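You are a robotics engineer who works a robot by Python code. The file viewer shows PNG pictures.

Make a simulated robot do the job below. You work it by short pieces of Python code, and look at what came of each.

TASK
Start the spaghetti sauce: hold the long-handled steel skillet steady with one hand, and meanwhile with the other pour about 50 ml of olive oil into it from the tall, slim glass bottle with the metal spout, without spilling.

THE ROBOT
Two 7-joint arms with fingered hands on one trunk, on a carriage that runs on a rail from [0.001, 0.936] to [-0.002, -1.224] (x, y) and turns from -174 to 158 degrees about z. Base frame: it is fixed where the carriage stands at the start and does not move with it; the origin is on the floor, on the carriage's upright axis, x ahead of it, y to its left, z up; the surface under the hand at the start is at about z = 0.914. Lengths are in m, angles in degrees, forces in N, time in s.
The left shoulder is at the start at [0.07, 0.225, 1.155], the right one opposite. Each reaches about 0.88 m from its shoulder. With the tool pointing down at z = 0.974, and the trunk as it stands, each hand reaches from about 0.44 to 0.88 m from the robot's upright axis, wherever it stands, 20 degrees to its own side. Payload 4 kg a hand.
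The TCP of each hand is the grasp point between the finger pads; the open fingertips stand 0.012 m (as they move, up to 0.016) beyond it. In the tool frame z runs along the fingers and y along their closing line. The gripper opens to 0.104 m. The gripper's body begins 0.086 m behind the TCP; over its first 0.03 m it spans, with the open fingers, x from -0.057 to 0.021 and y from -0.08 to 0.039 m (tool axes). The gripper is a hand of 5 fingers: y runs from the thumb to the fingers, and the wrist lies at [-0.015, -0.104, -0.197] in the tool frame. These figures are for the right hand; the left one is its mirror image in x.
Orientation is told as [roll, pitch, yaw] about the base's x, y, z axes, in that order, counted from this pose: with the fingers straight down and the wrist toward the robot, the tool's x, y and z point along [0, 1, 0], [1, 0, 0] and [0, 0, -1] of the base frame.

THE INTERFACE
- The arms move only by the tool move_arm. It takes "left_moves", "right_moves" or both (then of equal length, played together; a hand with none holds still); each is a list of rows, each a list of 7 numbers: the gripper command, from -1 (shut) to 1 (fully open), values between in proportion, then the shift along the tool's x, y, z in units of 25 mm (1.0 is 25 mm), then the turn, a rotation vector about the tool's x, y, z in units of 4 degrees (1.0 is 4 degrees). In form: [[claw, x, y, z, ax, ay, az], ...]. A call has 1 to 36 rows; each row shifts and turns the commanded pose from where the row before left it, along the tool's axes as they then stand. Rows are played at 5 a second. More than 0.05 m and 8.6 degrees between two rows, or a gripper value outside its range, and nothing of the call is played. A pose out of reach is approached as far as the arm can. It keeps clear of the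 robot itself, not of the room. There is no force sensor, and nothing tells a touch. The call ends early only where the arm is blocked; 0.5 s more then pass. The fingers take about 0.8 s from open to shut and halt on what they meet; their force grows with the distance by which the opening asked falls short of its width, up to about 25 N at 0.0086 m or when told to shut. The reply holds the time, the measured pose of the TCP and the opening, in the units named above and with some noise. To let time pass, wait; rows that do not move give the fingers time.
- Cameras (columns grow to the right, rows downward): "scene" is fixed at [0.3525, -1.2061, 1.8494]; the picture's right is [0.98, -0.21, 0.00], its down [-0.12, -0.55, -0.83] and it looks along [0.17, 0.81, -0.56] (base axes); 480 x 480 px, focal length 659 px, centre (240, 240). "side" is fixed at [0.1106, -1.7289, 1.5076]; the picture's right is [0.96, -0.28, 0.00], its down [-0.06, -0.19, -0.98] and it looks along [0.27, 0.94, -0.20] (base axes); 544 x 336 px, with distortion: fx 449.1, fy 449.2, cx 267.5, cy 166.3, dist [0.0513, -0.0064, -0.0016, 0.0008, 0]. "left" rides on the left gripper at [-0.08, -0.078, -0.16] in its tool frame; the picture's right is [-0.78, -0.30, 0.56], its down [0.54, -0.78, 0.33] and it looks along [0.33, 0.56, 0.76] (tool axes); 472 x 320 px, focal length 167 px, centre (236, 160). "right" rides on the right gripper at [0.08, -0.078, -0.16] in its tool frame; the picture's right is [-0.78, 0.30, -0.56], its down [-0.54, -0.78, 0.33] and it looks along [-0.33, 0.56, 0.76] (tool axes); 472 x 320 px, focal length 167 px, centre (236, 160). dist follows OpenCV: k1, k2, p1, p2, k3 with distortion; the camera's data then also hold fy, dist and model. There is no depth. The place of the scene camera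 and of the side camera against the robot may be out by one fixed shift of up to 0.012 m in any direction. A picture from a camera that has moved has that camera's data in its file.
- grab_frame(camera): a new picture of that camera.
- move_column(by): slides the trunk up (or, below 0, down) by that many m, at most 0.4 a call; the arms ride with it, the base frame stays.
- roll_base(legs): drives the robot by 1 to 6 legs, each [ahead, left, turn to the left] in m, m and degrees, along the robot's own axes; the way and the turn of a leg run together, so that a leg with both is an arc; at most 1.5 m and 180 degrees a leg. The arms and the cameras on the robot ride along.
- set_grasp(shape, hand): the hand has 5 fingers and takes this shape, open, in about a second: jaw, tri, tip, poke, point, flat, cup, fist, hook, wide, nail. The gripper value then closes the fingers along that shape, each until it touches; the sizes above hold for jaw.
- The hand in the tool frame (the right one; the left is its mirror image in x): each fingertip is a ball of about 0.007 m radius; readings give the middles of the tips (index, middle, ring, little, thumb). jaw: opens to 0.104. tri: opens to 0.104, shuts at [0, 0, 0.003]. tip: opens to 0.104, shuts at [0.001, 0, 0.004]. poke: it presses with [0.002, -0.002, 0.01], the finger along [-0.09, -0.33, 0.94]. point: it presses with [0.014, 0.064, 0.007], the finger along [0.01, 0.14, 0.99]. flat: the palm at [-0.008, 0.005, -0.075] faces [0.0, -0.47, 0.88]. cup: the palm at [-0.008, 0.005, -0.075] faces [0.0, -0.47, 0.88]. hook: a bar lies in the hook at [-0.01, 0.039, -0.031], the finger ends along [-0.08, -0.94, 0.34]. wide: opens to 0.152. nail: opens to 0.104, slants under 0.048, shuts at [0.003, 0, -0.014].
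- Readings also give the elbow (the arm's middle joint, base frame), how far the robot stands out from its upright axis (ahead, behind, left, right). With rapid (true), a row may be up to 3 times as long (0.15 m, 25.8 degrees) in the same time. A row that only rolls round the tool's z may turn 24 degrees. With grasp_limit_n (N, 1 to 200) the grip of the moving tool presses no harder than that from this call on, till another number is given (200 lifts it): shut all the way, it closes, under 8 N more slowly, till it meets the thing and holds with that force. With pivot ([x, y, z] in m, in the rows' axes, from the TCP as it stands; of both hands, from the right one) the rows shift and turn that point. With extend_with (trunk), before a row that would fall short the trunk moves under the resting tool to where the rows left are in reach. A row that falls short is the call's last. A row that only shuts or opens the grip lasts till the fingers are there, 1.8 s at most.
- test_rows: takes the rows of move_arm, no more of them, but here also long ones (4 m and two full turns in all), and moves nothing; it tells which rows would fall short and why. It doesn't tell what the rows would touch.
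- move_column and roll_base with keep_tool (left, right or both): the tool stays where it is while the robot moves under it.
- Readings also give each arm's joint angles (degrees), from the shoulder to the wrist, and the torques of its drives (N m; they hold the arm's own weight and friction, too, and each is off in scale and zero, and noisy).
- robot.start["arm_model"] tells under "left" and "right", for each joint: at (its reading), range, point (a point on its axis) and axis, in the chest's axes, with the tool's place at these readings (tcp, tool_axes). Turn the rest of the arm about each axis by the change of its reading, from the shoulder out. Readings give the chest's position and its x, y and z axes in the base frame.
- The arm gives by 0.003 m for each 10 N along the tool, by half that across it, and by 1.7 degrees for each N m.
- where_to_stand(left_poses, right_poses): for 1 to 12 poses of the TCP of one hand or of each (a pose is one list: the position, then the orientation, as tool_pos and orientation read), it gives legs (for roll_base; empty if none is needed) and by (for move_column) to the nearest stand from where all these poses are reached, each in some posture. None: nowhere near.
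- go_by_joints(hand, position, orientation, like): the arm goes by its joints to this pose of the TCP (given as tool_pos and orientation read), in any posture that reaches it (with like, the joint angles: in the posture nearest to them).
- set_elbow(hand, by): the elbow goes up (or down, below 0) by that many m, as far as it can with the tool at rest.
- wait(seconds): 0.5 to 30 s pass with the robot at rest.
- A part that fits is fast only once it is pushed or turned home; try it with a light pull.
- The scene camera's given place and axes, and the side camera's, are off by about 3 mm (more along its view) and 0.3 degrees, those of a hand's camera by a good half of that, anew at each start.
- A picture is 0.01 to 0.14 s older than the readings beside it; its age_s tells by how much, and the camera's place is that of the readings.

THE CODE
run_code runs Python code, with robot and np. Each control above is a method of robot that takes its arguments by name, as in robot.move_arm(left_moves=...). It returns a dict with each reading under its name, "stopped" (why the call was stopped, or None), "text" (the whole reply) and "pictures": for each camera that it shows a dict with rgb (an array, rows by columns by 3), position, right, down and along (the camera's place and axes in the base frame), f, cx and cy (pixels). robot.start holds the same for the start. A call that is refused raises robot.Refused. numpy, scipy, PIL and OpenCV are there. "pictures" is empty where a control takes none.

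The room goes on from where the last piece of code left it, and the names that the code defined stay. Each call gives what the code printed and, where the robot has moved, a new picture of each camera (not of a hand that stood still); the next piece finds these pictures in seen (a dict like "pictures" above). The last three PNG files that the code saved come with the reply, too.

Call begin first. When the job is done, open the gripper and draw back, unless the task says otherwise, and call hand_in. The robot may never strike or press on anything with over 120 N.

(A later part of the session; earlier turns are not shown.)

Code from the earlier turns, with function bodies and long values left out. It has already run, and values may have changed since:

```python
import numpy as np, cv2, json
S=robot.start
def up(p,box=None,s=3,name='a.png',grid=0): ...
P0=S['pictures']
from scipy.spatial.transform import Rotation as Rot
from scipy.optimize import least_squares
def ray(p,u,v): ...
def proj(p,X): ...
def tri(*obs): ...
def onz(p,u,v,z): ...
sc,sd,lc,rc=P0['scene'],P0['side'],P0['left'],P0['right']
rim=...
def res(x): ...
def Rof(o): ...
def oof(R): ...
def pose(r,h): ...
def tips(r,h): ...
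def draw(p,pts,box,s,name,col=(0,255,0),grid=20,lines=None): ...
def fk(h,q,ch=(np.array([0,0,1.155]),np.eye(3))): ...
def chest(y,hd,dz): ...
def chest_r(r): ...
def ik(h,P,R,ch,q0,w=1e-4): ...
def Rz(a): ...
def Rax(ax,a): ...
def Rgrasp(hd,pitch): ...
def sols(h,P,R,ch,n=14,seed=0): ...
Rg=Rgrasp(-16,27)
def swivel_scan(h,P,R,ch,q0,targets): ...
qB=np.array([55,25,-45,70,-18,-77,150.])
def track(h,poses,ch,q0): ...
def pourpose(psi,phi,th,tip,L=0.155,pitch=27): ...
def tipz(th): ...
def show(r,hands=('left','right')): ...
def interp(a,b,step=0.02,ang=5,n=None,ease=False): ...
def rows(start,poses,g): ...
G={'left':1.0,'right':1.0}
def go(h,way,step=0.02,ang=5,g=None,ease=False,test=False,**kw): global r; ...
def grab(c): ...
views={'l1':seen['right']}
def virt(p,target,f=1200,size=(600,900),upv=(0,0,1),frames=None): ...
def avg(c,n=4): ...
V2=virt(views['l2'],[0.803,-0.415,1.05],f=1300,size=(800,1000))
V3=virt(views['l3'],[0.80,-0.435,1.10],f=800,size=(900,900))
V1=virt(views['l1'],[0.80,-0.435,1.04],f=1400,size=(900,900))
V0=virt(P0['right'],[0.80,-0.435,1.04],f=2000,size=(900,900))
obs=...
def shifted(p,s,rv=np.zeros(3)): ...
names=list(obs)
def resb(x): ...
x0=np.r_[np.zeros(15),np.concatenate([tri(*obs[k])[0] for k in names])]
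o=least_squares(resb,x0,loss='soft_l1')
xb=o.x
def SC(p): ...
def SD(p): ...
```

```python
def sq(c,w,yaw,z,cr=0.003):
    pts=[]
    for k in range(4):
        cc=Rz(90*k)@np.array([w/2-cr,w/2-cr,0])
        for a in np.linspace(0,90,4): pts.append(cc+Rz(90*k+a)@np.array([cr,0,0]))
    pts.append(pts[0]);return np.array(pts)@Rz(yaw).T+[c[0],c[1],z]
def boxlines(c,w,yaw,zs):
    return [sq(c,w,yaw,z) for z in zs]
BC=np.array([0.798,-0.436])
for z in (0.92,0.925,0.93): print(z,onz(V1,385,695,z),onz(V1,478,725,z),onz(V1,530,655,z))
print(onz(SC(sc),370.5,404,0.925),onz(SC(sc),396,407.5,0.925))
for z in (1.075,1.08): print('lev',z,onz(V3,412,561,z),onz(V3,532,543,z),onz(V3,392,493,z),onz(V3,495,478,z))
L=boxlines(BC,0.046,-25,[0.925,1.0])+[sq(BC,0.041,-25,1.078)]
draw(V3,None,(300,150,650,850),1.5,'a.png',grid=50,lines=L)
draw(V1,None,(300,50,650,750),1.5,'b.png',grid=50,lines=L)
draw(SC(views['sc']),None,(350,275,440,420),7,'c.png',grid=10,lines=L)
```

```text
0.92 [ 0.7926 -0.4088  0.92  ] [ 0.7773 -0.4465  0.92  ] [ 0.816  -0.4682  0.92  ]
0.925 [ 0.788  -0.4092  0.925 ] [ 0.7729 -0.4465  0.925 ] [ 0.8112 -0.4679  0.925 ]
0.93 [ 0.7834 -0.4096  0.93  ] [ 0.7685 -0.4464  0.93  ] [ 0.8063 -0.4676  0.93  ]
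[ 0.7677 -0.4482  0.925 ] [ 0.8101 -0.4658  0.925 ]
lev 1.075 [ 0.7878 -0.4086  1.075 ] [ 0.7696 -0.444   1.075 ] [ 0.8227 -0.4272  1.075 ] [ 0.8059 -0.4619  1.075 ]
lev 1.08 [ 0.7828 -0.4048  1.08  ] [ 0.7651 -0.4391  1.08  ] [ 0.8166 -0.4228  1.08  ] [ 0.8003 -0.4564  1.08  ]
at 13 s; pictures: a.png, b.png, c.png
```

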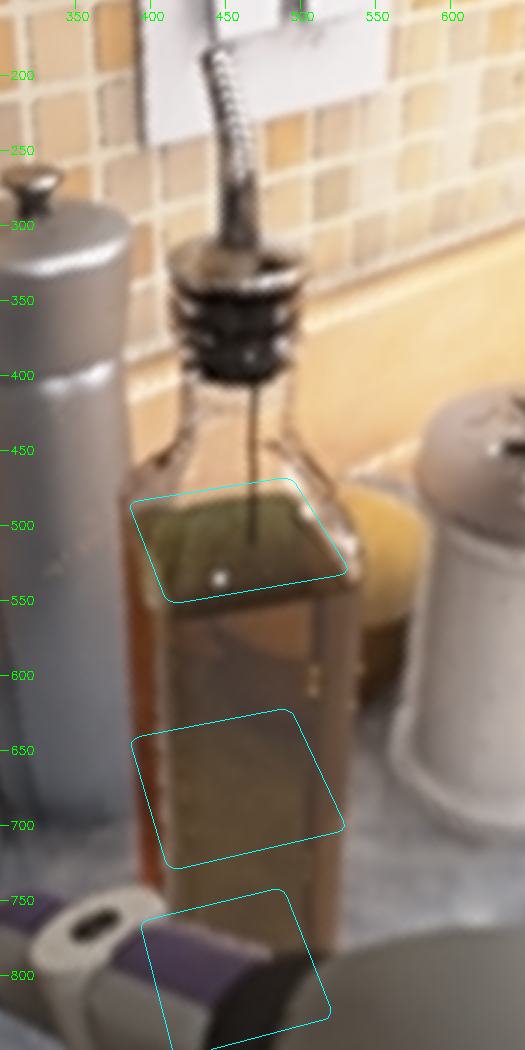

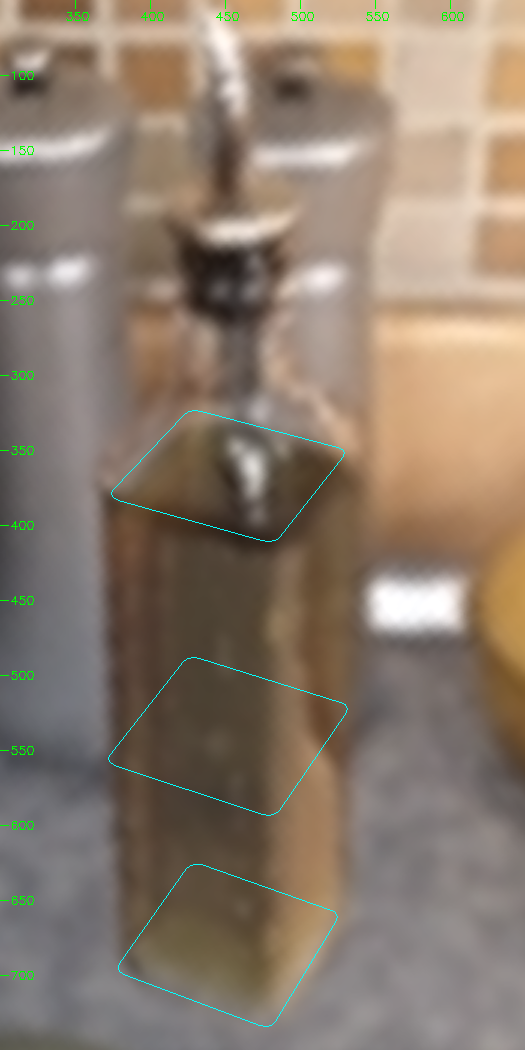

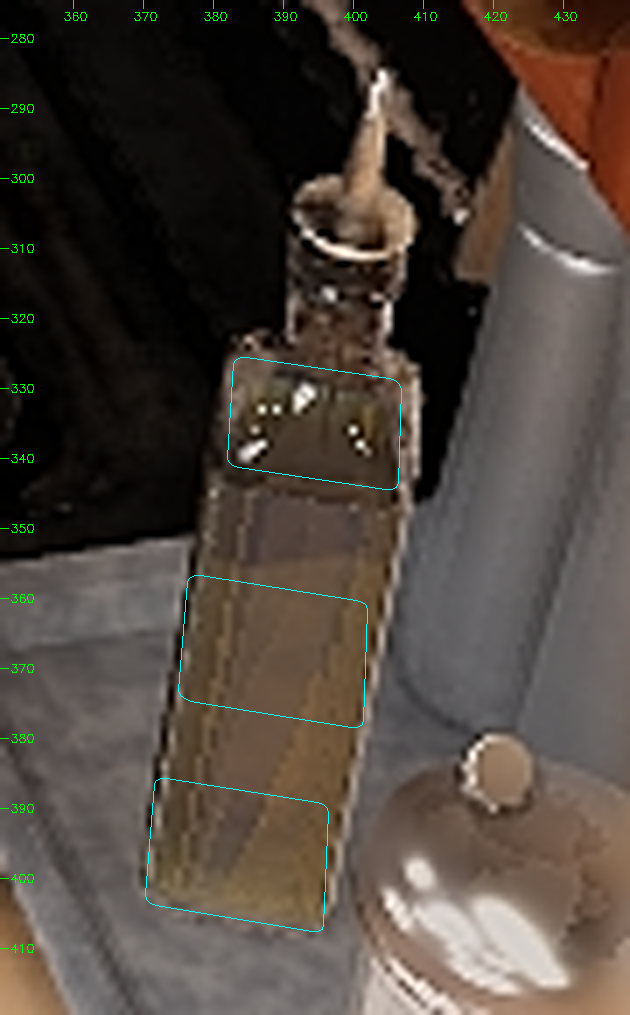

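```python
print('shaker',tri((V1,765,395),(V3,650,432),(SC(sc),420.7,385),(SD(sd),372.5,220.5)))
def res2(x):
    r_=[]
    for k,L in rim.items():
        cam={'scene':SC(sc),'side':SD(sd)}.get(k,P0[k])
        t=np.linspace(0,2*np.pi,2880);C=np.c_[x[0]+x[3]*np.cos(t),x[1]+x[3]*np.sin(t),np.full_like(t,x[2])]
        uv=proj(cam,C)
        for q in L: r_.append(np.min(np.linalg.norm(uv-q,axis=1)))
    return np.array(r_)
o=least_squares(res2,[0.46,-0.125,1.025,0.126],diff_step=1e-3);print(o.x,o.fun.round(1));PAN=o.x[:3].copy()
print('hole',tri((SC(sc),103,204),(lc,268.3,300.5),(SD(sd),189.5,184)))
print('fork',tri((SC(sc),139,248),(lc,322,232)))
print('helper',tri((SC(sc),222,308),(lc,422,94),(rc,162,139)))
Rg=Rgrasp(-26,27);PG=np.array([0.800,-0.437,1.027])
def pan_clear(pts):
    t=np.linspace(0,2*np.pi,60);C=np.r_[np.c_[PAN[0]+.127*np.cos(t),PAN[1]+.127*np.sin(t),np.full_like(t,1.03)],[[0.54,-0.28,1.035],[0.50,-0.29,1.035],[0.57,-0.25,1.035]]]
    Sg=pts[3]+np.linspace(0,1,20)[:,None]*(pts[5]-pts[3])
    return np.min(np.linalg.norm(C[None]-Sg[:,None],axis=2))-0.05
for st in [(0,0,0.12),(0,20,0.22),(-0.1,20,0.22),(-0.15,20,0.25),(-0.2,20,0.22),(-0.15,10,0.2),(-0.1,30,0.25)]:
    ch=chest(*st);print(st)
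    for nm,P in [('grasp',PG),('pre',PG-0.08*Rg[:,2])]:
        for q,e,m,pts in swivel_scan('right',P,Rg,ch,qB,[[0.3,-0.38,1.05],[0.3,-0.5,1.15]]):
            print('  ',nm,round(m),round(e,4),q.round(0),pts[3].round(2),'clear',round(pan_clear(pts),3))
    for q,e,m,pts in swivel_scan('left',np.array([0.36,0.08,1.045]),Rof([0,0,27]),ch,np.array([71,64,-67,127,54,-82,63]),[[0,0.4,1.3],[0.1,0.4,1.5]]):
        print('   L',round(m),round(e,4),q.round(0),pts[3].round(2))
```

```text
shaker (array([ 0.7978, -0.5441,  1.0677]), [array([ 2.9, -1.7]), array([-1.6, -0.2]), array([-0.2, -0.5]), array([-0.1,  0.4])])
[ 0.46   -0.1239  1.0195  0.1267] [0.2 0.6 0.3 0.1 0.  2.1 0.7 0.3 0.7 0.8 0.  0.5 1.9 2.  0.1 0.4 0.8 1.3 1.2 0.6 0.4 1.3 0.2 0.7 0.7 0.4 1.3 0.9 0.1 0.2 0.3 0.4 0.7 0.8 0.8 0.2 1.1]
hole (array([0.3209, 0.154 , 1.0521]), [array([-0.9,  0.6]), array([-0.2,  1.6]), array([ 1. , -0.1])])
fork (array([0.3932, 0.0083, 1.0172]), [array([ 0.7, -0.2]), array([0.5, 0.8])])
helper (array([ 0.5235, -0.2639,  1.041 ]), [array([-1.9,  1.5]), array([2. , 3.6]), array([ 2.5, -3.6])])
(0, 0, 0.12)
   grasp 13 0.0 [ 60.  16. -39.  38. -28. -77. 159.] [ 0.36 -0.3   1.12] clear 0.027
   grasp 2 0.0001 [ 70.  22. -76.  38.   4. -79. 170.] [ 0.38 -0.33  1.17] clear 0.046
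   pre 20 0.0 [ 50.  23. -37.  70. -26. -95. 151.] [ 0.32 -0.35  1.08] clear 0.03
   pre 2 0.0 [ 67.  33. -73.  70.   3. -99. 170.] [ 0.34 -0.4   1.16] clear 0.059
   L 0 0.0 [  90.   23.  -98.  140.   61. -115.  141.] [0.39 0.34 1.27]
   L 4 0.0 [ 134.    2. -130.  140.   77.  -68.  158.] [0.32 0.22 1.5 ]
(0, 20, 0.22)
   grasp 10 0.0 [ 33.  33. -12.  53. -35. -75. 162.] [ 0.37 -0.3   1.14] clear 0.036
   grasp 0 0.0 [ 38.  43. -37.  53. -15. -79. 172.] [ 0.38 -0.34  1.18] clear 0.05
   pre 17 0.0 [ 19.  35.  -7.  80. -33. -89. 155.] [ 0.31 -0.33  1.12] clear 0.047
   pre 0 0.0 [ 28.  51. -35.  80. -11. -96. 172.] [ 0.34 -0.39  1.19] clear 0.061
   L 0 0.0 [  58.    9.  -92.  122.   23. -115.  106.] [0.25 0.36 1.19]
   L 17 0.0 [ 101.   -6. -124.  122.   55.  -83.  144.] [0.32 0.3  1.43]
(-0.1, 20, 0.22)
   grasp 12 0.0 [ 35.  21.  -7.  55. -47. -81. 160.] [ 0.37 -0.33  1.12] clear 0.029
   grasp 0 0.0 [ 41.  34. -38.  55. -21. -89. 172.] [ 0.39 -0.39  1.17] clear 0.052
   pre 20 0.0 [ 24.  22.  -8.  80. -46. -94. 152.] [ 0.32 -0.35  1.09] clear 0.036
   pre 2 0.0 [  33.   40.  -38.   80.  -18. -105.  170.] [ 0.36 -0.43  1.16] clear 0.059
   L 8 0.0 [  57.   28.  -87.  130.   22. -107.   98.] [0.19 0.36 1.21]
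   L 14 0.0 [  97.   16. -125.  130.   42.  -84.  133.] [0.27 0.32 1.4 ]
(-0.15, 20, 0.25)
   grasp 7 0.0 [ 38.  13.  -4.  47. -56. -79. 165.] [ 0.37 -0.33  1.15] clear 0.041
   grasp 0 0.0 [ 40.  22. -28.  47. -34. -86. 172.] [ 0.39 -0.38  1.17] clear 0.053
   pre 16 0.0 [ 26.  13.  -7.  73. -54. -92. 156.] [ 0.32 -0.35  1.12] clear 0.045
   pre 2 0.0 [  33.   30.  -36.   73.  -26. -105.  170.] [ 0.36 -0.43  1.16] clear 0.059
   L 15 0.0 [ 52.  37. -86. 129.  18. -97.  93.] [0.13 0.34 1.23]
   L 15 0.0 [  90.   28. -126.  129.   32.  -82.  125.] [0.23 0.33 1.4 ]
(-0.2, 20, 0.22)
   grasp 11 0.0 [ 40.   7.  -1.  49. -62. -83. 161.] [ 0.37 -0.35  1.13] clear 0.032
   grasp 0 0.0 [ 45.  21. -37.  49. -29. -94. 172.] [ 0.4  -0.41  1.16] clear 0.054
   pre 20 0.0 [ 29.   7.  -7.  74. -60. -95. 152.] [ 0.33 -0.36  1.09] clear 0.034
   pre 5 0.0 [  37.   26.  -38.   74.  -29. -110.  167.] [ 0.38 -0.45  1.14] clear 0.055
   L 11 0.0 [ 62.  47. -89. 133.  26. -91.  93.] [0.11 0.33 1.26]
   L 11 0.0 [ 100.   36. -131.  133.   34.  -75.  121.] [0.19 0.31 1.41]
(-0.15, 10, 0.2)
   grasp 9 0.0 [ 48.   5. -13.  40. -56. -80. 163.] [ 0.37 -0.34  1.14] clear 0.036
   grasp 0 0.0 [ 54.  15. -47.  40. -24. -88. 172.] [ 0.39 -0.38  1.17] clear 0.052
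   pre 20 0.0 [ 36.   7. -18.  69. -53. -95. 152.] [ 0.33 -0.36  1.09] clear 0.035
   pre 2 0.0 [  48.   23.  -52.   69.  -19. -107.  170.] [ 0.37 -0.44  1.15] clear 0.058
   L 3 0.0 [  54.   48.  -80.  141.   24. -105.   99.] [0.18 0.36 1.22]
   L 3 0.0 [ 101.   39. -130.  141.   38.  -85.  130.] [0.26 0.33 1.4 ]
(-0.1, 30, 0.25)
   grasp 11 0.0 [ 23.  27.   5.  60. -46. -79. 161.] [ 0.37 -0.33  1.13] clear 0.033
   grasp 0 0.0 [ 25.  39. -19.  60. -25. -87. 172.] [ 0.39 -0.38  1.17] clear 0.052
   pre 18 0.0 [ 12.  25.   5.  84. -45. -92. 154.] [ 0.32 -0.35  1.11] clear 0.043
   pre 1 0.0 [  15.   44.  -19.   84.  -21. -103.  171.] [ 0.36 -0.42  1.17] clear 0.06
   L 16 0.0 [ 58.  18. -93. 121.  20. -99.  95.] [0.14 0.34 1.23]
   L 23 0.0 [  92.    7. -124.  121.   39.  -80.  127.] [0.23 0.32 1.41]
at 13 s; pictures: none, as the robot has not moved
```

```python
PITCH=28;Rg=Rgrasp(-26,PITCH)
CR=np.array([[-0.7756,0.2962,-0.5574],[-0.5358,-0.7759,0.333],[-0.3338,0.557,0.7605]])
def camR(P,R,h='right'):
    if h=='right': return dict(position=P+R@[0.08,-0.078,-0.16],right=R@CR[0],down=R@CR[1],along=R@CR[2],f=166.6,cx=236,cy=160)
    return dict(position=P+R@[-0.08,-0.078,-0.16],right=R@[-0.7756,-0.2962,0.5574],down=R@[0.5358,-0.7759,0.333],along=R@[0.3338,0.557,0.7605],f=166.6,cx=236,cy=160)
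ch2=chest(-0.17,22,0.25)
for psi,phi in [(50,100),(70,120),(90,140),(80,120),(100,140),(70,135)]:
    d=np.array([np.cos(np.radians(phi)),np.sin(np.radians(phi)),0])
    ths=np.arange(0,121,15)
    ps=[pourpose(psi,phi,t,np.r_[(PAN-d*(0.02+0.155*(1-np.sin(np.radians(min(t,90))))))[:2],tipz(t)],pitch=PITCH) for t in ths]
    q0=swivel_scan('right',*ps[0],ch2,qB,[[0.3,-0.7,1.25]])[0][0]
    o=track('right',ps,ch2,q0)
    print(psi,phi,'marg',[round(a[2]) for a in o],'err',round(max(a[1] for a in o),4))
    for i in (0,4,7): print('    ',o[i][0].round(0),'el',o[i][3][3].round(2),'wr',o[i][3][5].round(2),'cam',(ps[i][0]+ps[i][1]@[0.08,-0.078,-0.16]).round(2))
    tp=np.r_[(PAN-d*0.02)[:2],tipz(105)]
    print('    stream px',proj(camR(*ps[7]),[tp,tp-[0,0,0.05],tp-[0,0,0.13]]).round(0).tolist())
for tilt in (0,10,20):
    R=Rof([0,0,27])@Rax([0,1,0],-tilt);P=np.array([0.36,0.08,1.04])
    print(tilt,R[:,2],proj(camR(P,R,'left'),[[0.47,-0.14,1.085],[0.47,-0.14,0.955]]).round(0).tolist())
```

```text
50 100 marg [0, 0, 0, 0, 1, 8, 13, 13, 14] err 0.0249
     [-42.  57.  -0. 144. -30. -55. 154.] el [ 0.16 -0.66  1.25] wr [ 0.3  -0.37  1.22] cam [ 0.36 -0.33  1.3 ]
     [-21.  38. -25. 143. -54. -80.  84.] el [ 0.15 -0.57  1.14] wr [ 0.28 -0.28  1.2 ] cam [ 0.34 -0.2   1.21]
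     [-17.  32. -35. 131. -80. -79.  52.] el [ 0.15 -0.54  1.12] wr [ 0.27 -0.24  1.14] cam [ 0.34 -0.17  1.1 ]
    stream px [[108.0, 46.0], [-5.0, 74.0], [-296.0, 145.0]]
70 120 marg [11, 8, 5, 6, 7, 12, 16, 15, 14] err 0.0
     [-38.  66.  10. 133.  -3. -31. 139.] el [ 0.2  -0.67  1.29] wr [ 0.39 -0.41  1.23] cam [ 0.44 -0.35  1.3 ]
     [-18.  57. -19. 137. -37. -59.  95.] el [ 0.22 -0.63  1.22] wr [ 0.34 -0.33  1.2 ] cam [ 0.37 -0.23  1.21]
     [-12.  50. -34. 129. -68. -64.  65.] el [ 0.22 -0.6   1.18] wr [ 0.32 -0.3   1.14] cam [ 0.36 -0.21  1.1 ]
    stream px [[108.0, 46.0], [-5.0, 74.0], [-296.0, 145.0]]
90 140 marg [29, 25, 21, 19, 19, 22, 25, 23, 21] err 0.0
     [ -9.  69.  -9. 115.  65. -16.  70.] el [ 0.27 -0.65  1.28] wr [ 0.49 -0.42  1.23] cam [ 0.52 -0.34  1.3 ]
     [-15.  44.  -2. 125.   3. -26.  50.] el [ 0.2  -0.59  1.16] wr [ 0.42 -0.36  1.2 ] cam [ 0.42 -0.26  1.21]
     [-19.  24.  -1. 121. -34.  -7.  25.] el [ 0.13 -0.51  1.1 ] wr [ 0.39 -0.34  1.14] cam [ 0.4  -0.24  1.1 ]
    stream px [[108.0, 46.0], [-5.0, 74.0], [-296.0, 145.0]]
80 120 marg [0, 12, 8, 6, 6, 8, 12, 10, 10] err 0.0017
     [ 113.   98. -147.  128.  -27.  -19.  172.] el [ 0.25 -0.68  1.38] wr [ 0.41 -0.44  1.24] cam [ 0.45 -0.36  1.3 ]
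     [  70.   80. -112.  138.  -24.  -68.  116.] el [ 0.34 -0.63  1.37] wr [ 0.36 -0.35  1.23] cam [ 0.38 -0.24  1.23]
     [  52.   64. -104.  134.  -43.  -95.   75.] el [ 0.38 -0.58  1.3 ] wr [ 0.33 -0.29  1.18] cam [ 0.36 -0.21  1.12]
    stream px [[108.0, 46.0], [6.0, 72.0], [-195.0, 123.0]]
100 140 marg [12, 30, 25, 22, 19, 19, 20, 18, 16] err 0.0003
     [ 37.  82. -63. 108. -17.   9. 160.] el [ 0.32 -0.65  1.36] wr [ 0.52 -0.43  1.23] cam [ 0.54 -0.35  1.3 ]
     [ 58.  81. -91. 125. -24. -34. 111.] el [ 0.33 -0.64  1.37] wr [ 0.44 -0.37  1.23] cam [ 0.43 -0.26  1.23]
     [ 49.  71. -94. 126. -49. -62.  81.] el [ 0.36 -0.61  1.32] wr [ 0.39 -0.32  1.18] cam [ 0.4  -0.23  1.12]
    stream px [[108.0, 46.0], [6.0, 72.0], [-195.0, 123.0]]
70 135 marg [16, 15, 13, 16, 19, 25, 31, 30, 28] err 0.0
     [-16.  67.  -8. 128.   1. -34. 136.] el [ 0.25 -0.65  1.27] wr [ 0.42 -0.38  1.23] cam [ 0.48 -0.32  1.3 ]
     [-17.  49. -16. 125. -56. -39. 110.] el [ 0.2  -0.6   1.18] wr [ 0.38 -0.34  1.16] cam [ 0.4  -0.24  1.18]
     [ -13.   49.  -27.  114. -100.  -46.  107.] el [ 0.21 -0.6   1.18] wr [ 0.38 -0.34  1.09] cam [ 0.4  -0.24  1.06]
    stream px [[108.0, 46.0], [-21.0, 74.0], [-592.0, 198.0]]
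0 [ 0.  0. -1.] [[617.0, -85.0], [469.0, 96.0]]
10 [ 0.0788 -0.1547 -0.9848] [[546.0, 7.0], [435.0, 126.0]]
20 [ 0.1553 -0.3047 -0.9397] [[496.0, 64.0], [406.0, 149.0]]
at 13 s; pictures: none, as the robot has not moved
```

```python
go('right',[([0.67,-0.40,1.14],Rgrasp(-5,PITCH))],ease=True)
r=robot.roll_base(legs=[[0,-0.17,0],[0,0,22]],keep_tool='both');show(r)
r=robot.move_column(by=0.15,keep_tool='both');show(r);print(r['trunk travel left (down, up)'])
```

```text
t 14.2 stopped None base [-0.0019, -0.0012, -0.1] chest [-0.0001, 0.001, 1.2567]
right [0.6712, -0.4003, 1.1423] [62.0, 0.3, -94.7] w 0.1037 q [50.0, 48.1, -41.7, 105.2, 0.0, -95.1, 141.9] el [0.2625, -0.4709, 1.1141]
t 21.6 stopped None base [-0.0029, -0.1712, 21.2] chest [0.0005, -0.1717, 1.2546]
left [0.4515, 0.0299, 1.3519] [-0.1, 0.0, -0.4] w 0.1039 q [111.8, 23.9, -64.0, 96.6, 84.6, -99.4, 51.5] el [0.208, 0.2829, 1.3826]
right [0.6675, -0.4055, 1.1423] [62.0, 0.4, -95.4] w 0.1037 q [27.7, 36.9, -12.6, 121.4, -26.4, -115.4, 126.5] el [0.3536, -0.4943, 1.023]
t 24.5 stopped None base [-0.0029, -0.1712, 21.2] chest [-0.0011, -0.1717, 1.4047]
left [0.4512, 0.0298, 1.3515] [-0.1, 0.0, -0.4] w 0.1039 q [97.3, 30.2, -71.8, 114.2, 72.1, -89.7, 60.5] el [0.2066, 0.316, 1.4485]
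right [0.6675, -0.4068, 1.1409] [62.0, 0.3, -95.4] w 0.1037 q [10.3, 33.3, -14.7, 112.3, -32.5, -99.9, 144.8] el [0.2766, -0.5002, 1.1282]
[-0.9, 0.04]
at 24 s; pictures: scene, right, side
```

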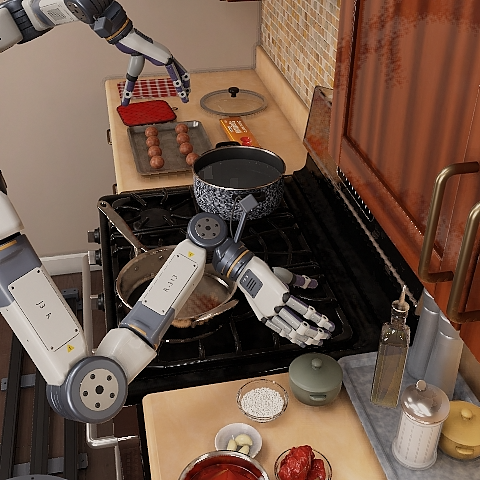

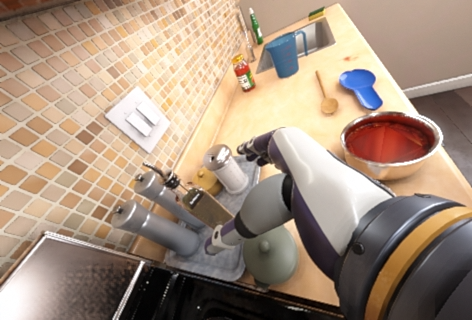

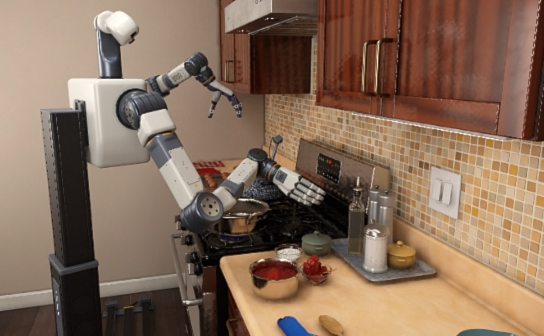

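```python
PG=np.array([0.800,-0.437,1.028])
pre=PG-0.075*Rg[:,2]
go('right',[(pre+[0,0,0.02],Rg),(pre,Rg),(PG,Rg)],test=True)
go('right',[(pre+[0,0,0.015],Rg)],g=0.55,ease=True)
print(pan_clear(fk('right',r['right_joint angles'],chest_r(r))[2]),r['right_fingertips'])
views['l4']=avg('right')
V4=virt(views['l4'],[0.798,-0.436,1.08],f=700,size=(900,900))
L=boxlines(BC,0.046,-26,[0.925,1.028])+[sq(BC,0.041,-26,1.074)]
draw(V4,[[0.798,-0.436,1.144],[0.801,-0.4334,1.1847]],(0,0,900,900),1,'a.png',grid=50,lines=L)
```

```text
every row is in reach
right fingertips at the last pose, as now bent (base frame): [[0.78, -0.49, 1.033], [0.773, -0.488, 1.018], [0.762, -0.483, 1.004], [0.742, -0.471, 1.0], [0.828, -0.384, 1.029]]
t 26.5 stopped None base [-0.0028, -0.1712, 21.2] chest [-0.0013, -0.1716, 1.4047]
right [0.7402, -0.4062, 1.0802] [62.1, 0.2, -115.7] w 0.0801 q [27.5, 14.5, -9.7, 74.8, -51.1, -96.5, 153.9] el [0.3351, -0.3719, 1.1224]
0.05753397740621491 [[0.0063, 0.0471, 0.0034], [-0.0103, 0.0468, 0.0037], [-0.0268, 0.0486, 0.0005], [-0.0425, 0.0494, -0.0153], [0.0008, -0.048, 0.0032]]
at 27 s; pictures: scene, right, side, a.png
```

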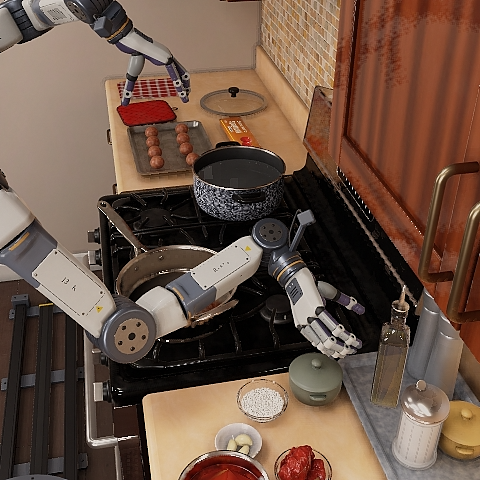

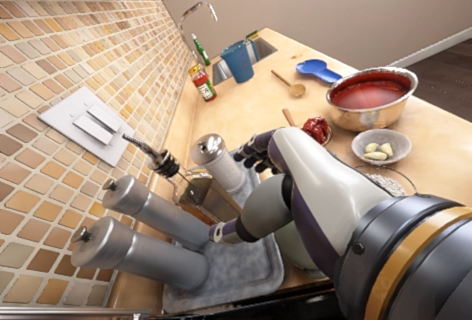

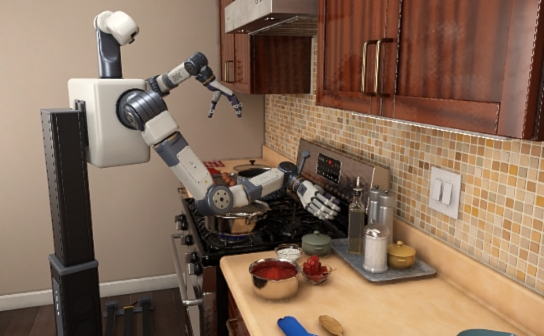

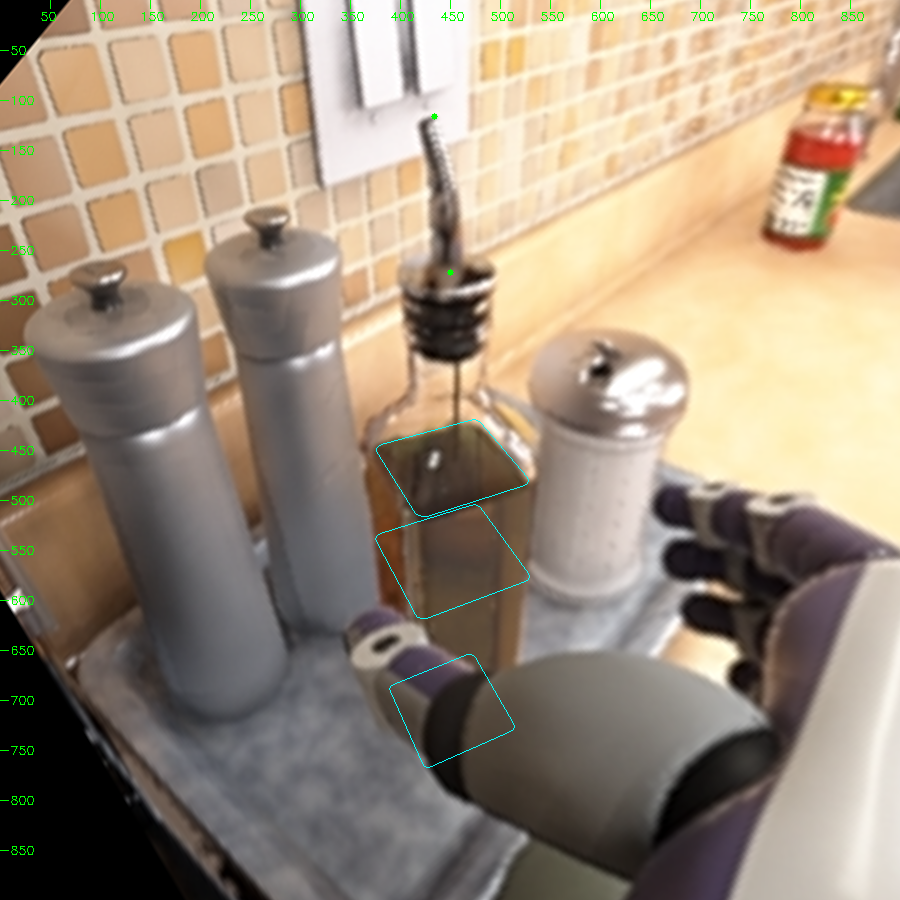

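```python
go('right',[(PG-0.045*Rg[:,2]+[0,0,0.003],Rg),(PG,Rg)],step=0.008)
print(pan_clear(fk('right',r['right_joint angles'],chest_r(r))[2]))
views['l5']=avg('right')
V5=virt(views['l5'],[0.798,-0.436,1.08],f=600,size=(900,900))
draw(V5,[[0.798,-0.436,1.144],[0.801,-0.4334,1.1847]],(0,0,900,900),1,'a.png',grid=50,lines=L)
up(grab('scene'),(280,260,480,480),4,'b.png',20)
up(grab('side'),(200,130,420,300),5,'c.png',20)
```

```text
t 29.2 stopped None base [-0.0028, -0.1712, 21.2] chest [-0.0009, -0.1717, 1.4047]
right [0.8008, -0.4404, 1.0283] [62.1, 0.0, -116.2] w 0.0801 q [37.8, 15.0, -9.0, 47.3, -51.0, -82.7, 165.5] el [0.3793, -0.357, 1.1565]
0.04680199798669671
at 29 s; pictures: scene, right, side, a.png, b.png, c.png
```

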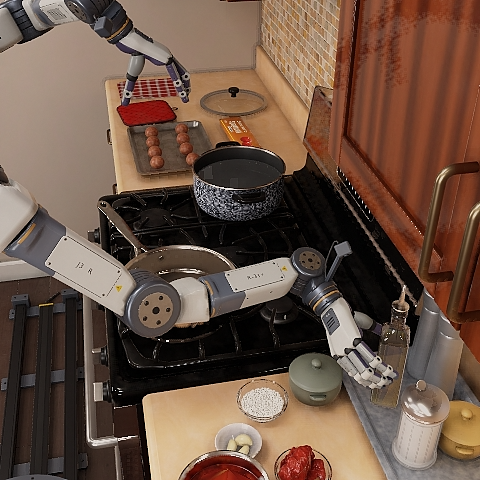

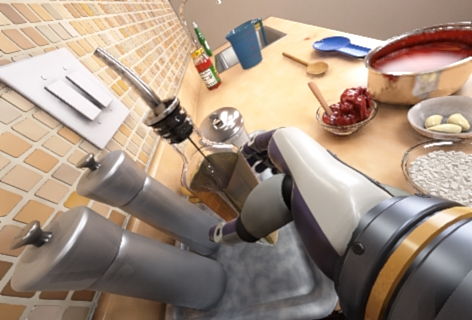

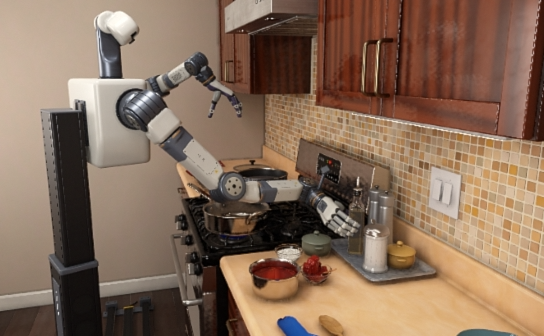

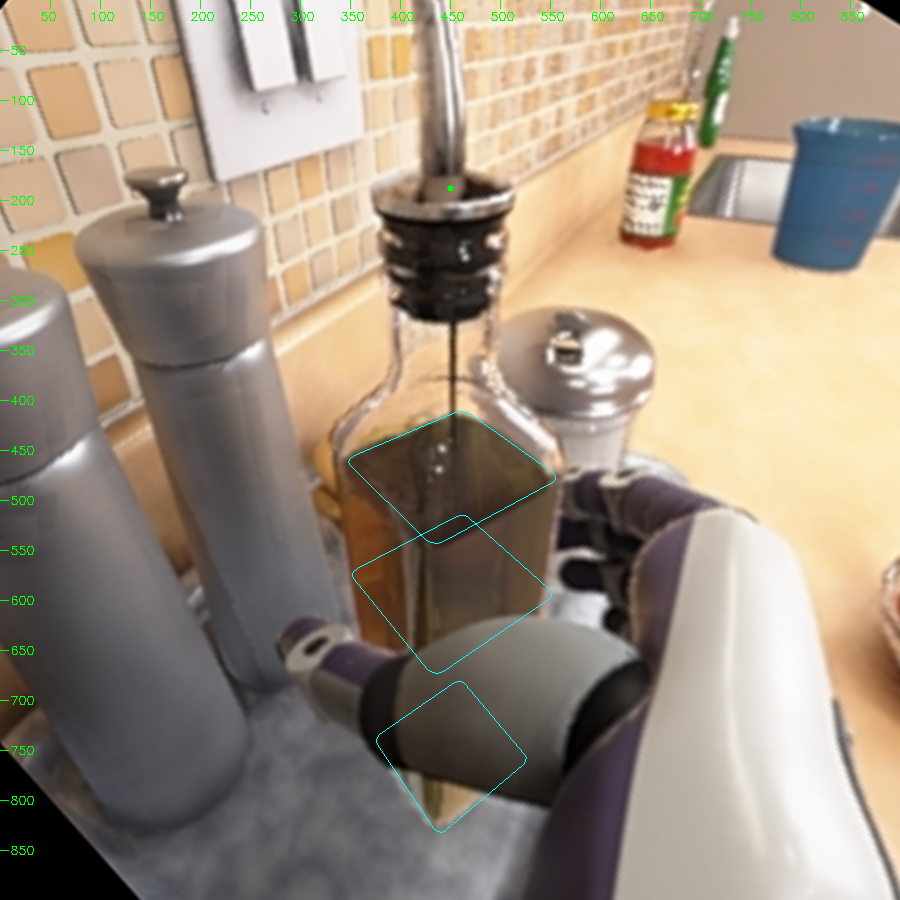

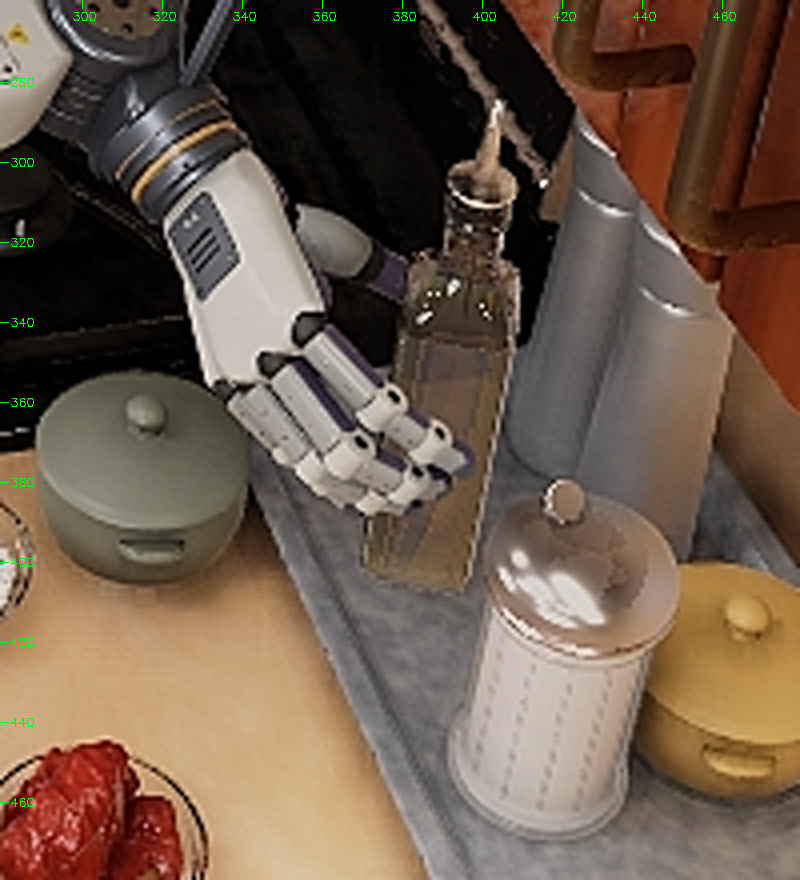

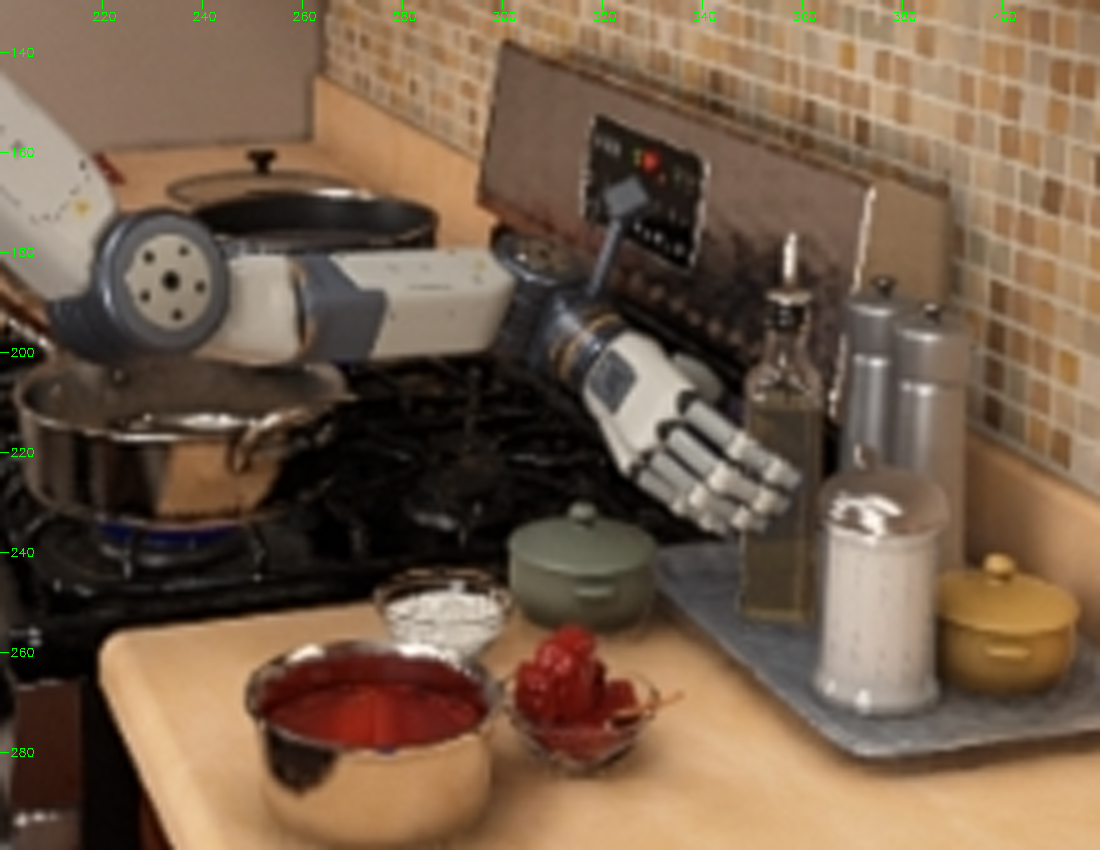

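```python
PG2=np.array([0.8015,-0.4372,1.028])
go('right',[(PG2,Rg)],step=0.002)
r=robot.move_arm(right_moves=[[g,0,0,0,0,0,0] for g in (0.35,0.2,0.1,0.0,-0.05,-0.1,-0.15,-0.2,-0.3,-0.5,-1,-1)]);G['right']=-1;show(r,('right',));print(r['right_fingertips'],r['right_joint torques'])
rG=r
views['l6']=avg('right')
V6=virt(views['l6'],[0.798,-0.436,1.10],f=600,size=(900,1000))
draw(V6,[[0.798,-0.436,1.144],[0.801,-0.4334,1.1847]],(0,0,900,1000),1,'a.png',grid=50,lines=L)
up(grab('scene'),(300,270,460,430),5,'b.png',20)
```

```text
t 29.9 stopped None base [-0.0029, -0.1712, 21.2] chest [-0.0011, -0.1716, 1.4047]
right [0.8019, -0.4356, 1.0275] [62.1, 0.1, -116.3] w 0.0801 q [38.3, 14.6, -9.2, 46.5, -51.2, -82.8, 165.8] el [0.3845, -0.3524, 1.1561]
t 32.9 stopped None base [-0.0029, -0.1712, 21.2] chest [-0.001, -0.1717, 1.4047]
right [0.8019, -0.4357, 1.0273] [62.1, -0.1, -116.2] w 0.0417 q [38.3, 14.6, -9.3, 46.4, -51.3, -82.8, 165.8] el [0.3845, -0.3524, 1.1561]
[[0.0059, 0.0313, 0.0037], [-0.0113, 0.031, 0.0034], [-0.028, 0.0312, 0.0004], [-0.0419, 0.0294, -0.0114], [0.0, -0.0272, 0.0027]] [15.89, 4.37, 0.84, 6.52, -1.02, -0.06, 0.04]
at 33 s; pictures: scene, right, side, a.png, b.png
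```

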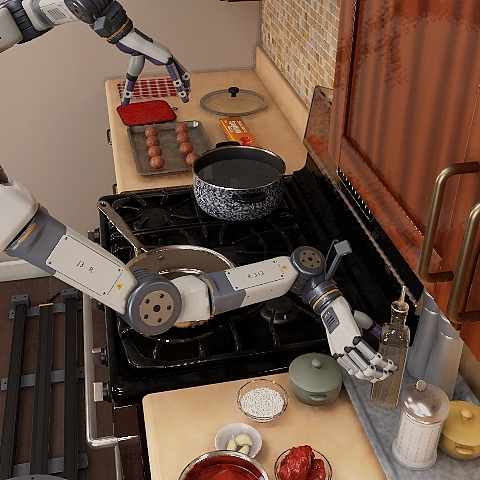

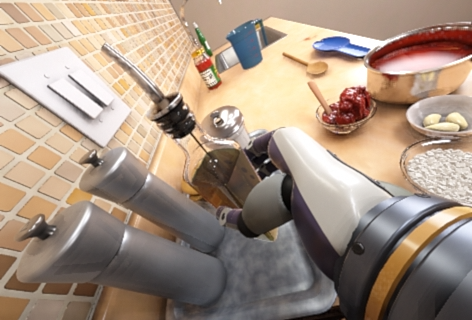

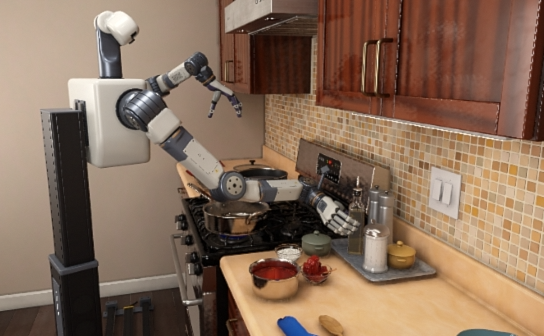

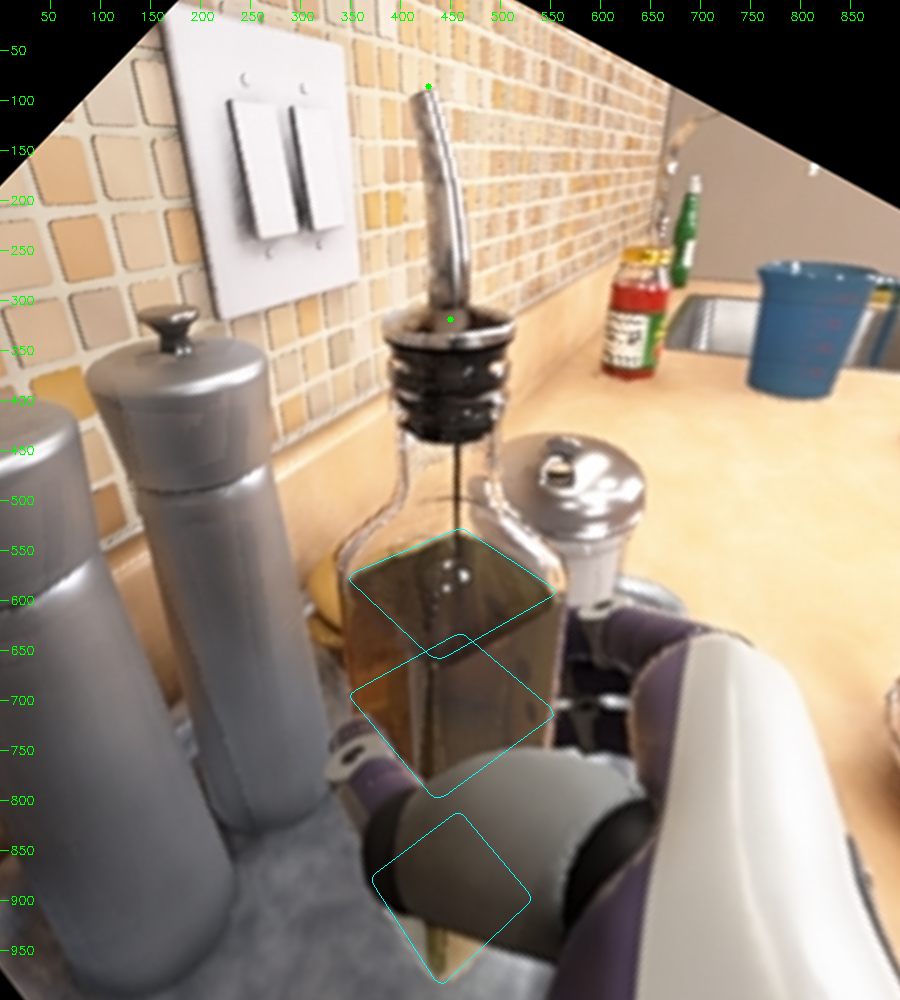

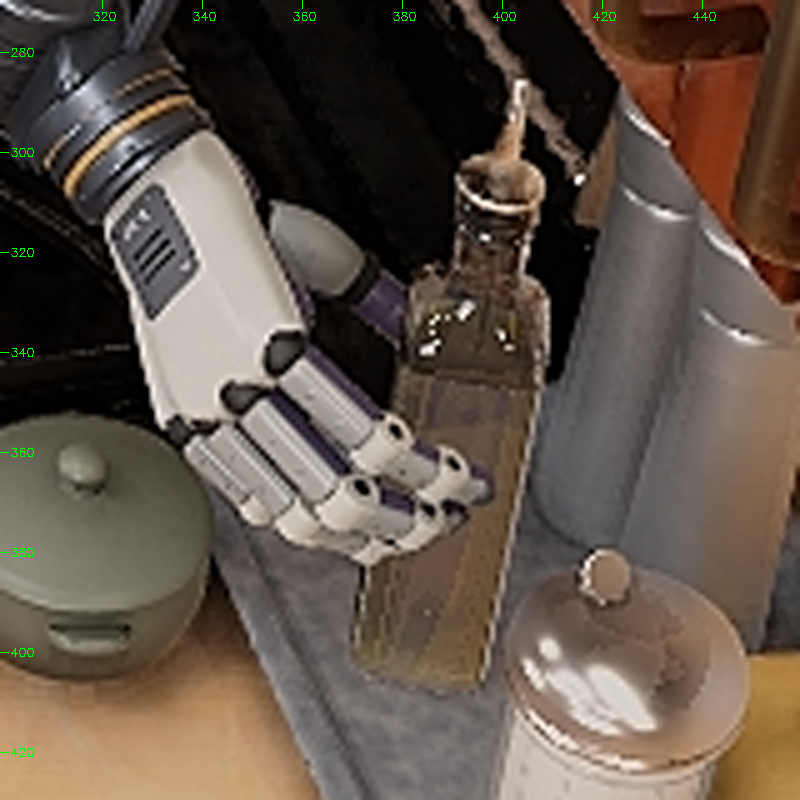

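```python
Pc,Rc=pose(rG,'right')
go('right',[(Pc+[0,0,0.03],Rc)],step=0.006)
print(r['right_fingertips'],r['right_joint torques'])
views['l7']=avg('right')
a=views['l6']['rgb'][30:260,80:310];b=views['l7']['rgb'][30:260,80:310]
up(np.hstack([a,b]),None,3,'a.png')
```

```text
t 34.5 stopped None base [-0.0029, -0.1712, 21.2] chest [0.001, -0.1726, 1.4054]
right [0.7999, -0.434, 1.0557] [61.9, 0.0, -116.2] w 0.0414 q [37.3, 15.3, -8.4, 53.5, -50.6, -85.9, 160.5] el [0.3758, -0.3585, 1.1522]
[[0.0051, 0.0316, 0.0036], [-0.0113, 0.031, 0.0034], [-0.028, 0.0312, 0.0004], [-0.0419, 0.0294, -0.0114], [0.0, -0.0272, 0.0027]] [18.62, 6.05, 1.01, 8.21, -2.05, 0.07, 0.12]
at 35 s; pictures: scene, right, side, a.png
```

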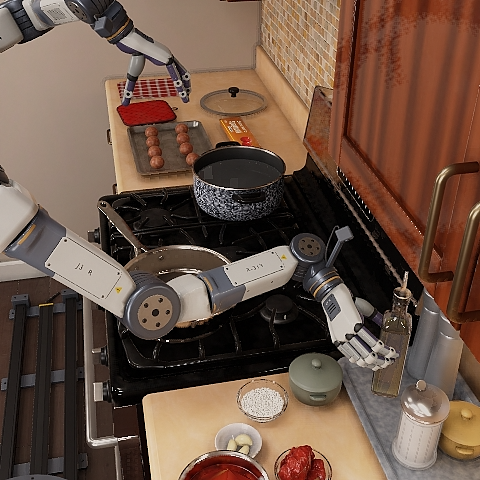

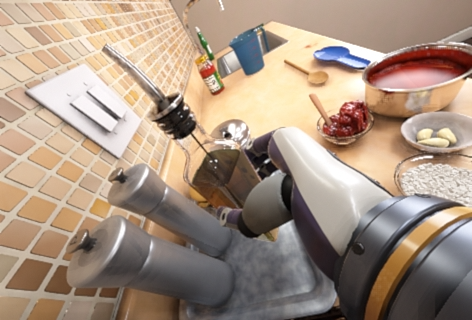

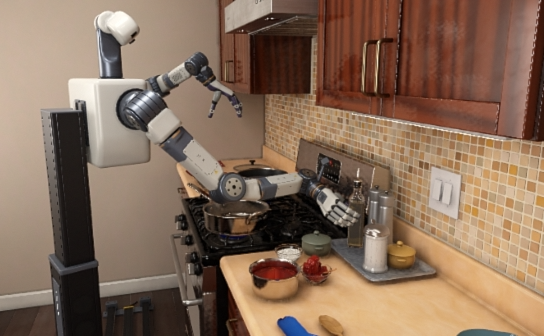

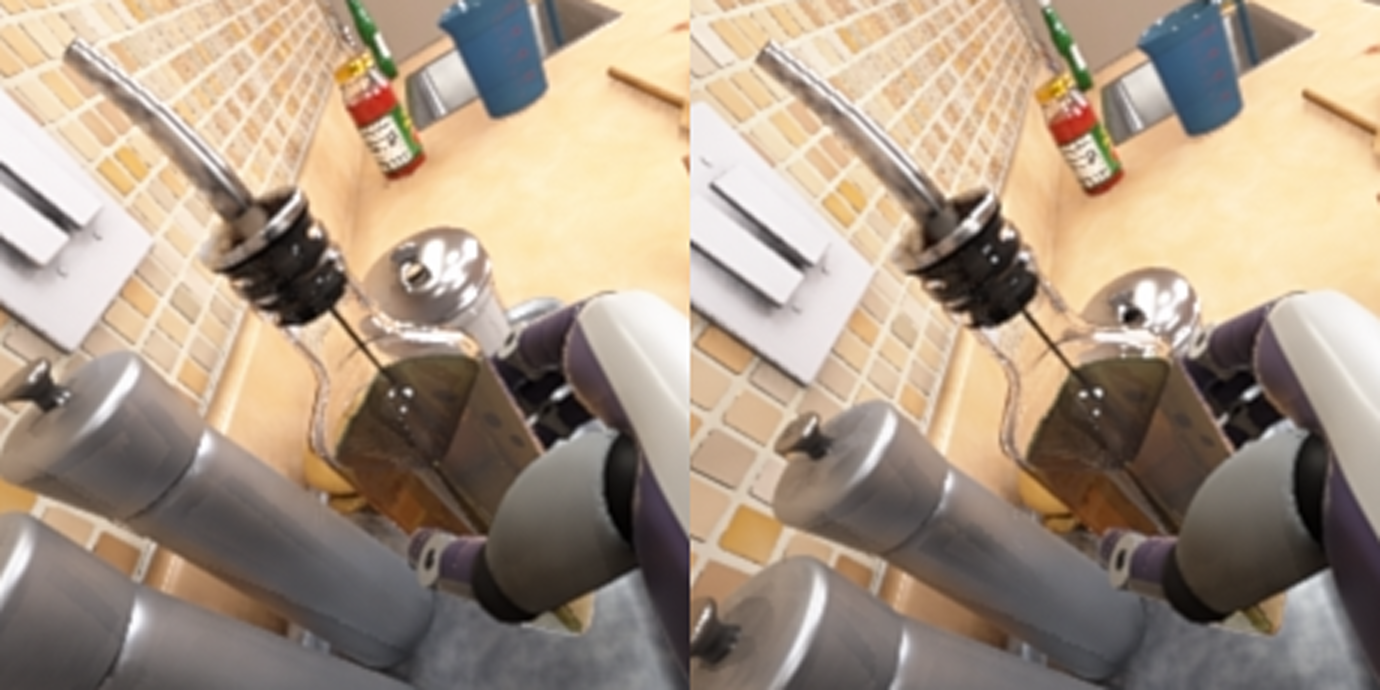

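```python
TIP_t=Rc.T@(np.array([0.8012,-0.4325,1.184])-Pc);AX_t=Rc.T@np.array([0,0,1.]);CEN_t=Rc.T@(np.array([0.798,-0.436,Pc[2]])-Pc)
print(TIP_t,AX_t,CEN_t)
def Rup(psi): return Rz(psi+26)@Rc
way=[([0.792,-0.43,1.15],Rc),([0.72,-0.40,1.17],Rup(5)),([0.64,-0.34,1.175],Rup(50))]
go('right',way,step=0.02,ang=5,test=True)
go('right',way[:1],step=0.015,ease=True)
go('right',way[1:],step=0.015,ang=4)
```

```text
[ 0.1375 -0.0023 -0.0751] [ 0.8838  0.0017 -0.4679] [-0.0016  0.002  -0.003 ]
every row is in reach
right fingertips at the last pose, as now bent (base frame): [[0.669, -0.357, 1.179], [0.664, -0.362, 1.165], [0.656, -0.371, 1.152], [0.644, -0.383, 1.145], [0.622, -0.322, 1.175]]
t 37.5 stopped None base [-0.0028, -0.1712, 21.2] chest [0.0011, -0.1727, 1.4052]
right [0.7945, -0.4317, 1.1515] [61.9, 0.0, -116.2] w 0.0414 q [38.3, 17.5, -8.1, 69.1, -48.9, -95.1, 147.1] el [0.3859, -0.3658, 1.1627]
t 41.9 stopped None base [-0.0028, -0.1712, 21.2] chest [-0.0006, -0.1734, 1.4067]
right [0.6374, -0.3372, 1.1762] [62.2, -0.4, -40.2] w 0.0413 q [-15.6, 47.6, 9.4, 126.4, 8.2, -49.4, 116.5] el [0.2019, -0.6082, 1.1818]
at 42 s; pictures: scene, right, side
```

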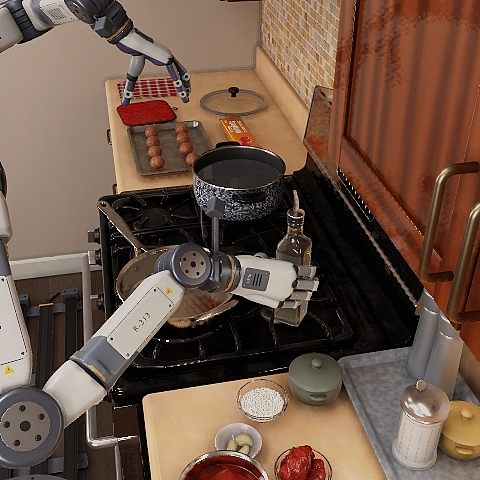

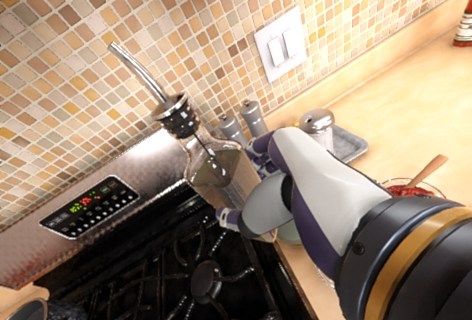

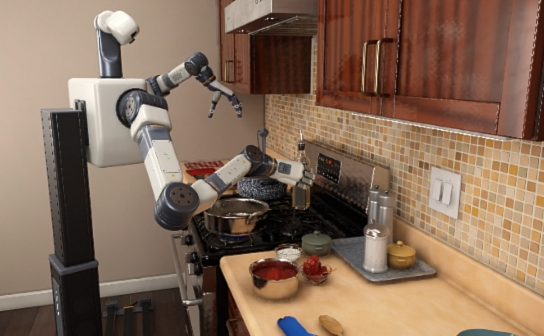

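```python
views['l8']=avg('right')
a=views['l7']['rgb'][30:260,80:310];b=views['l8']['rgb'][30:260,80:310]
up(np.hstack([a,b]),None,3,'a.png');print(r['right_fingertips'])
RL=Rof([0,0,26])@Rax([0,1,0],-12)
PH=np.array([0.353,0.089,1.037])
go('left',[(PH-0.10*RL[:,2],RL)],test=True)
```

```text
[[0.0045, 0.0304, 0.0035], [-0.0125, 0.0308, 0.003], [-0.0267, 0.0312, -0.0005], [-0.0419, 0.0279, -0.0121], [0.0, -0.0272, 0.0027]]
every row is in reach
left fingertips at the last pose, as now bent (base frame): [[0.399, 0.128, 1.134], [0.393, 0.144, 1.129], [0.386, 0.16, 1.13], [0.375, 0.175, 1.145], [0.291, 0.083, 1.133]]
at 42 s; pictures: scene, side, a.png
```

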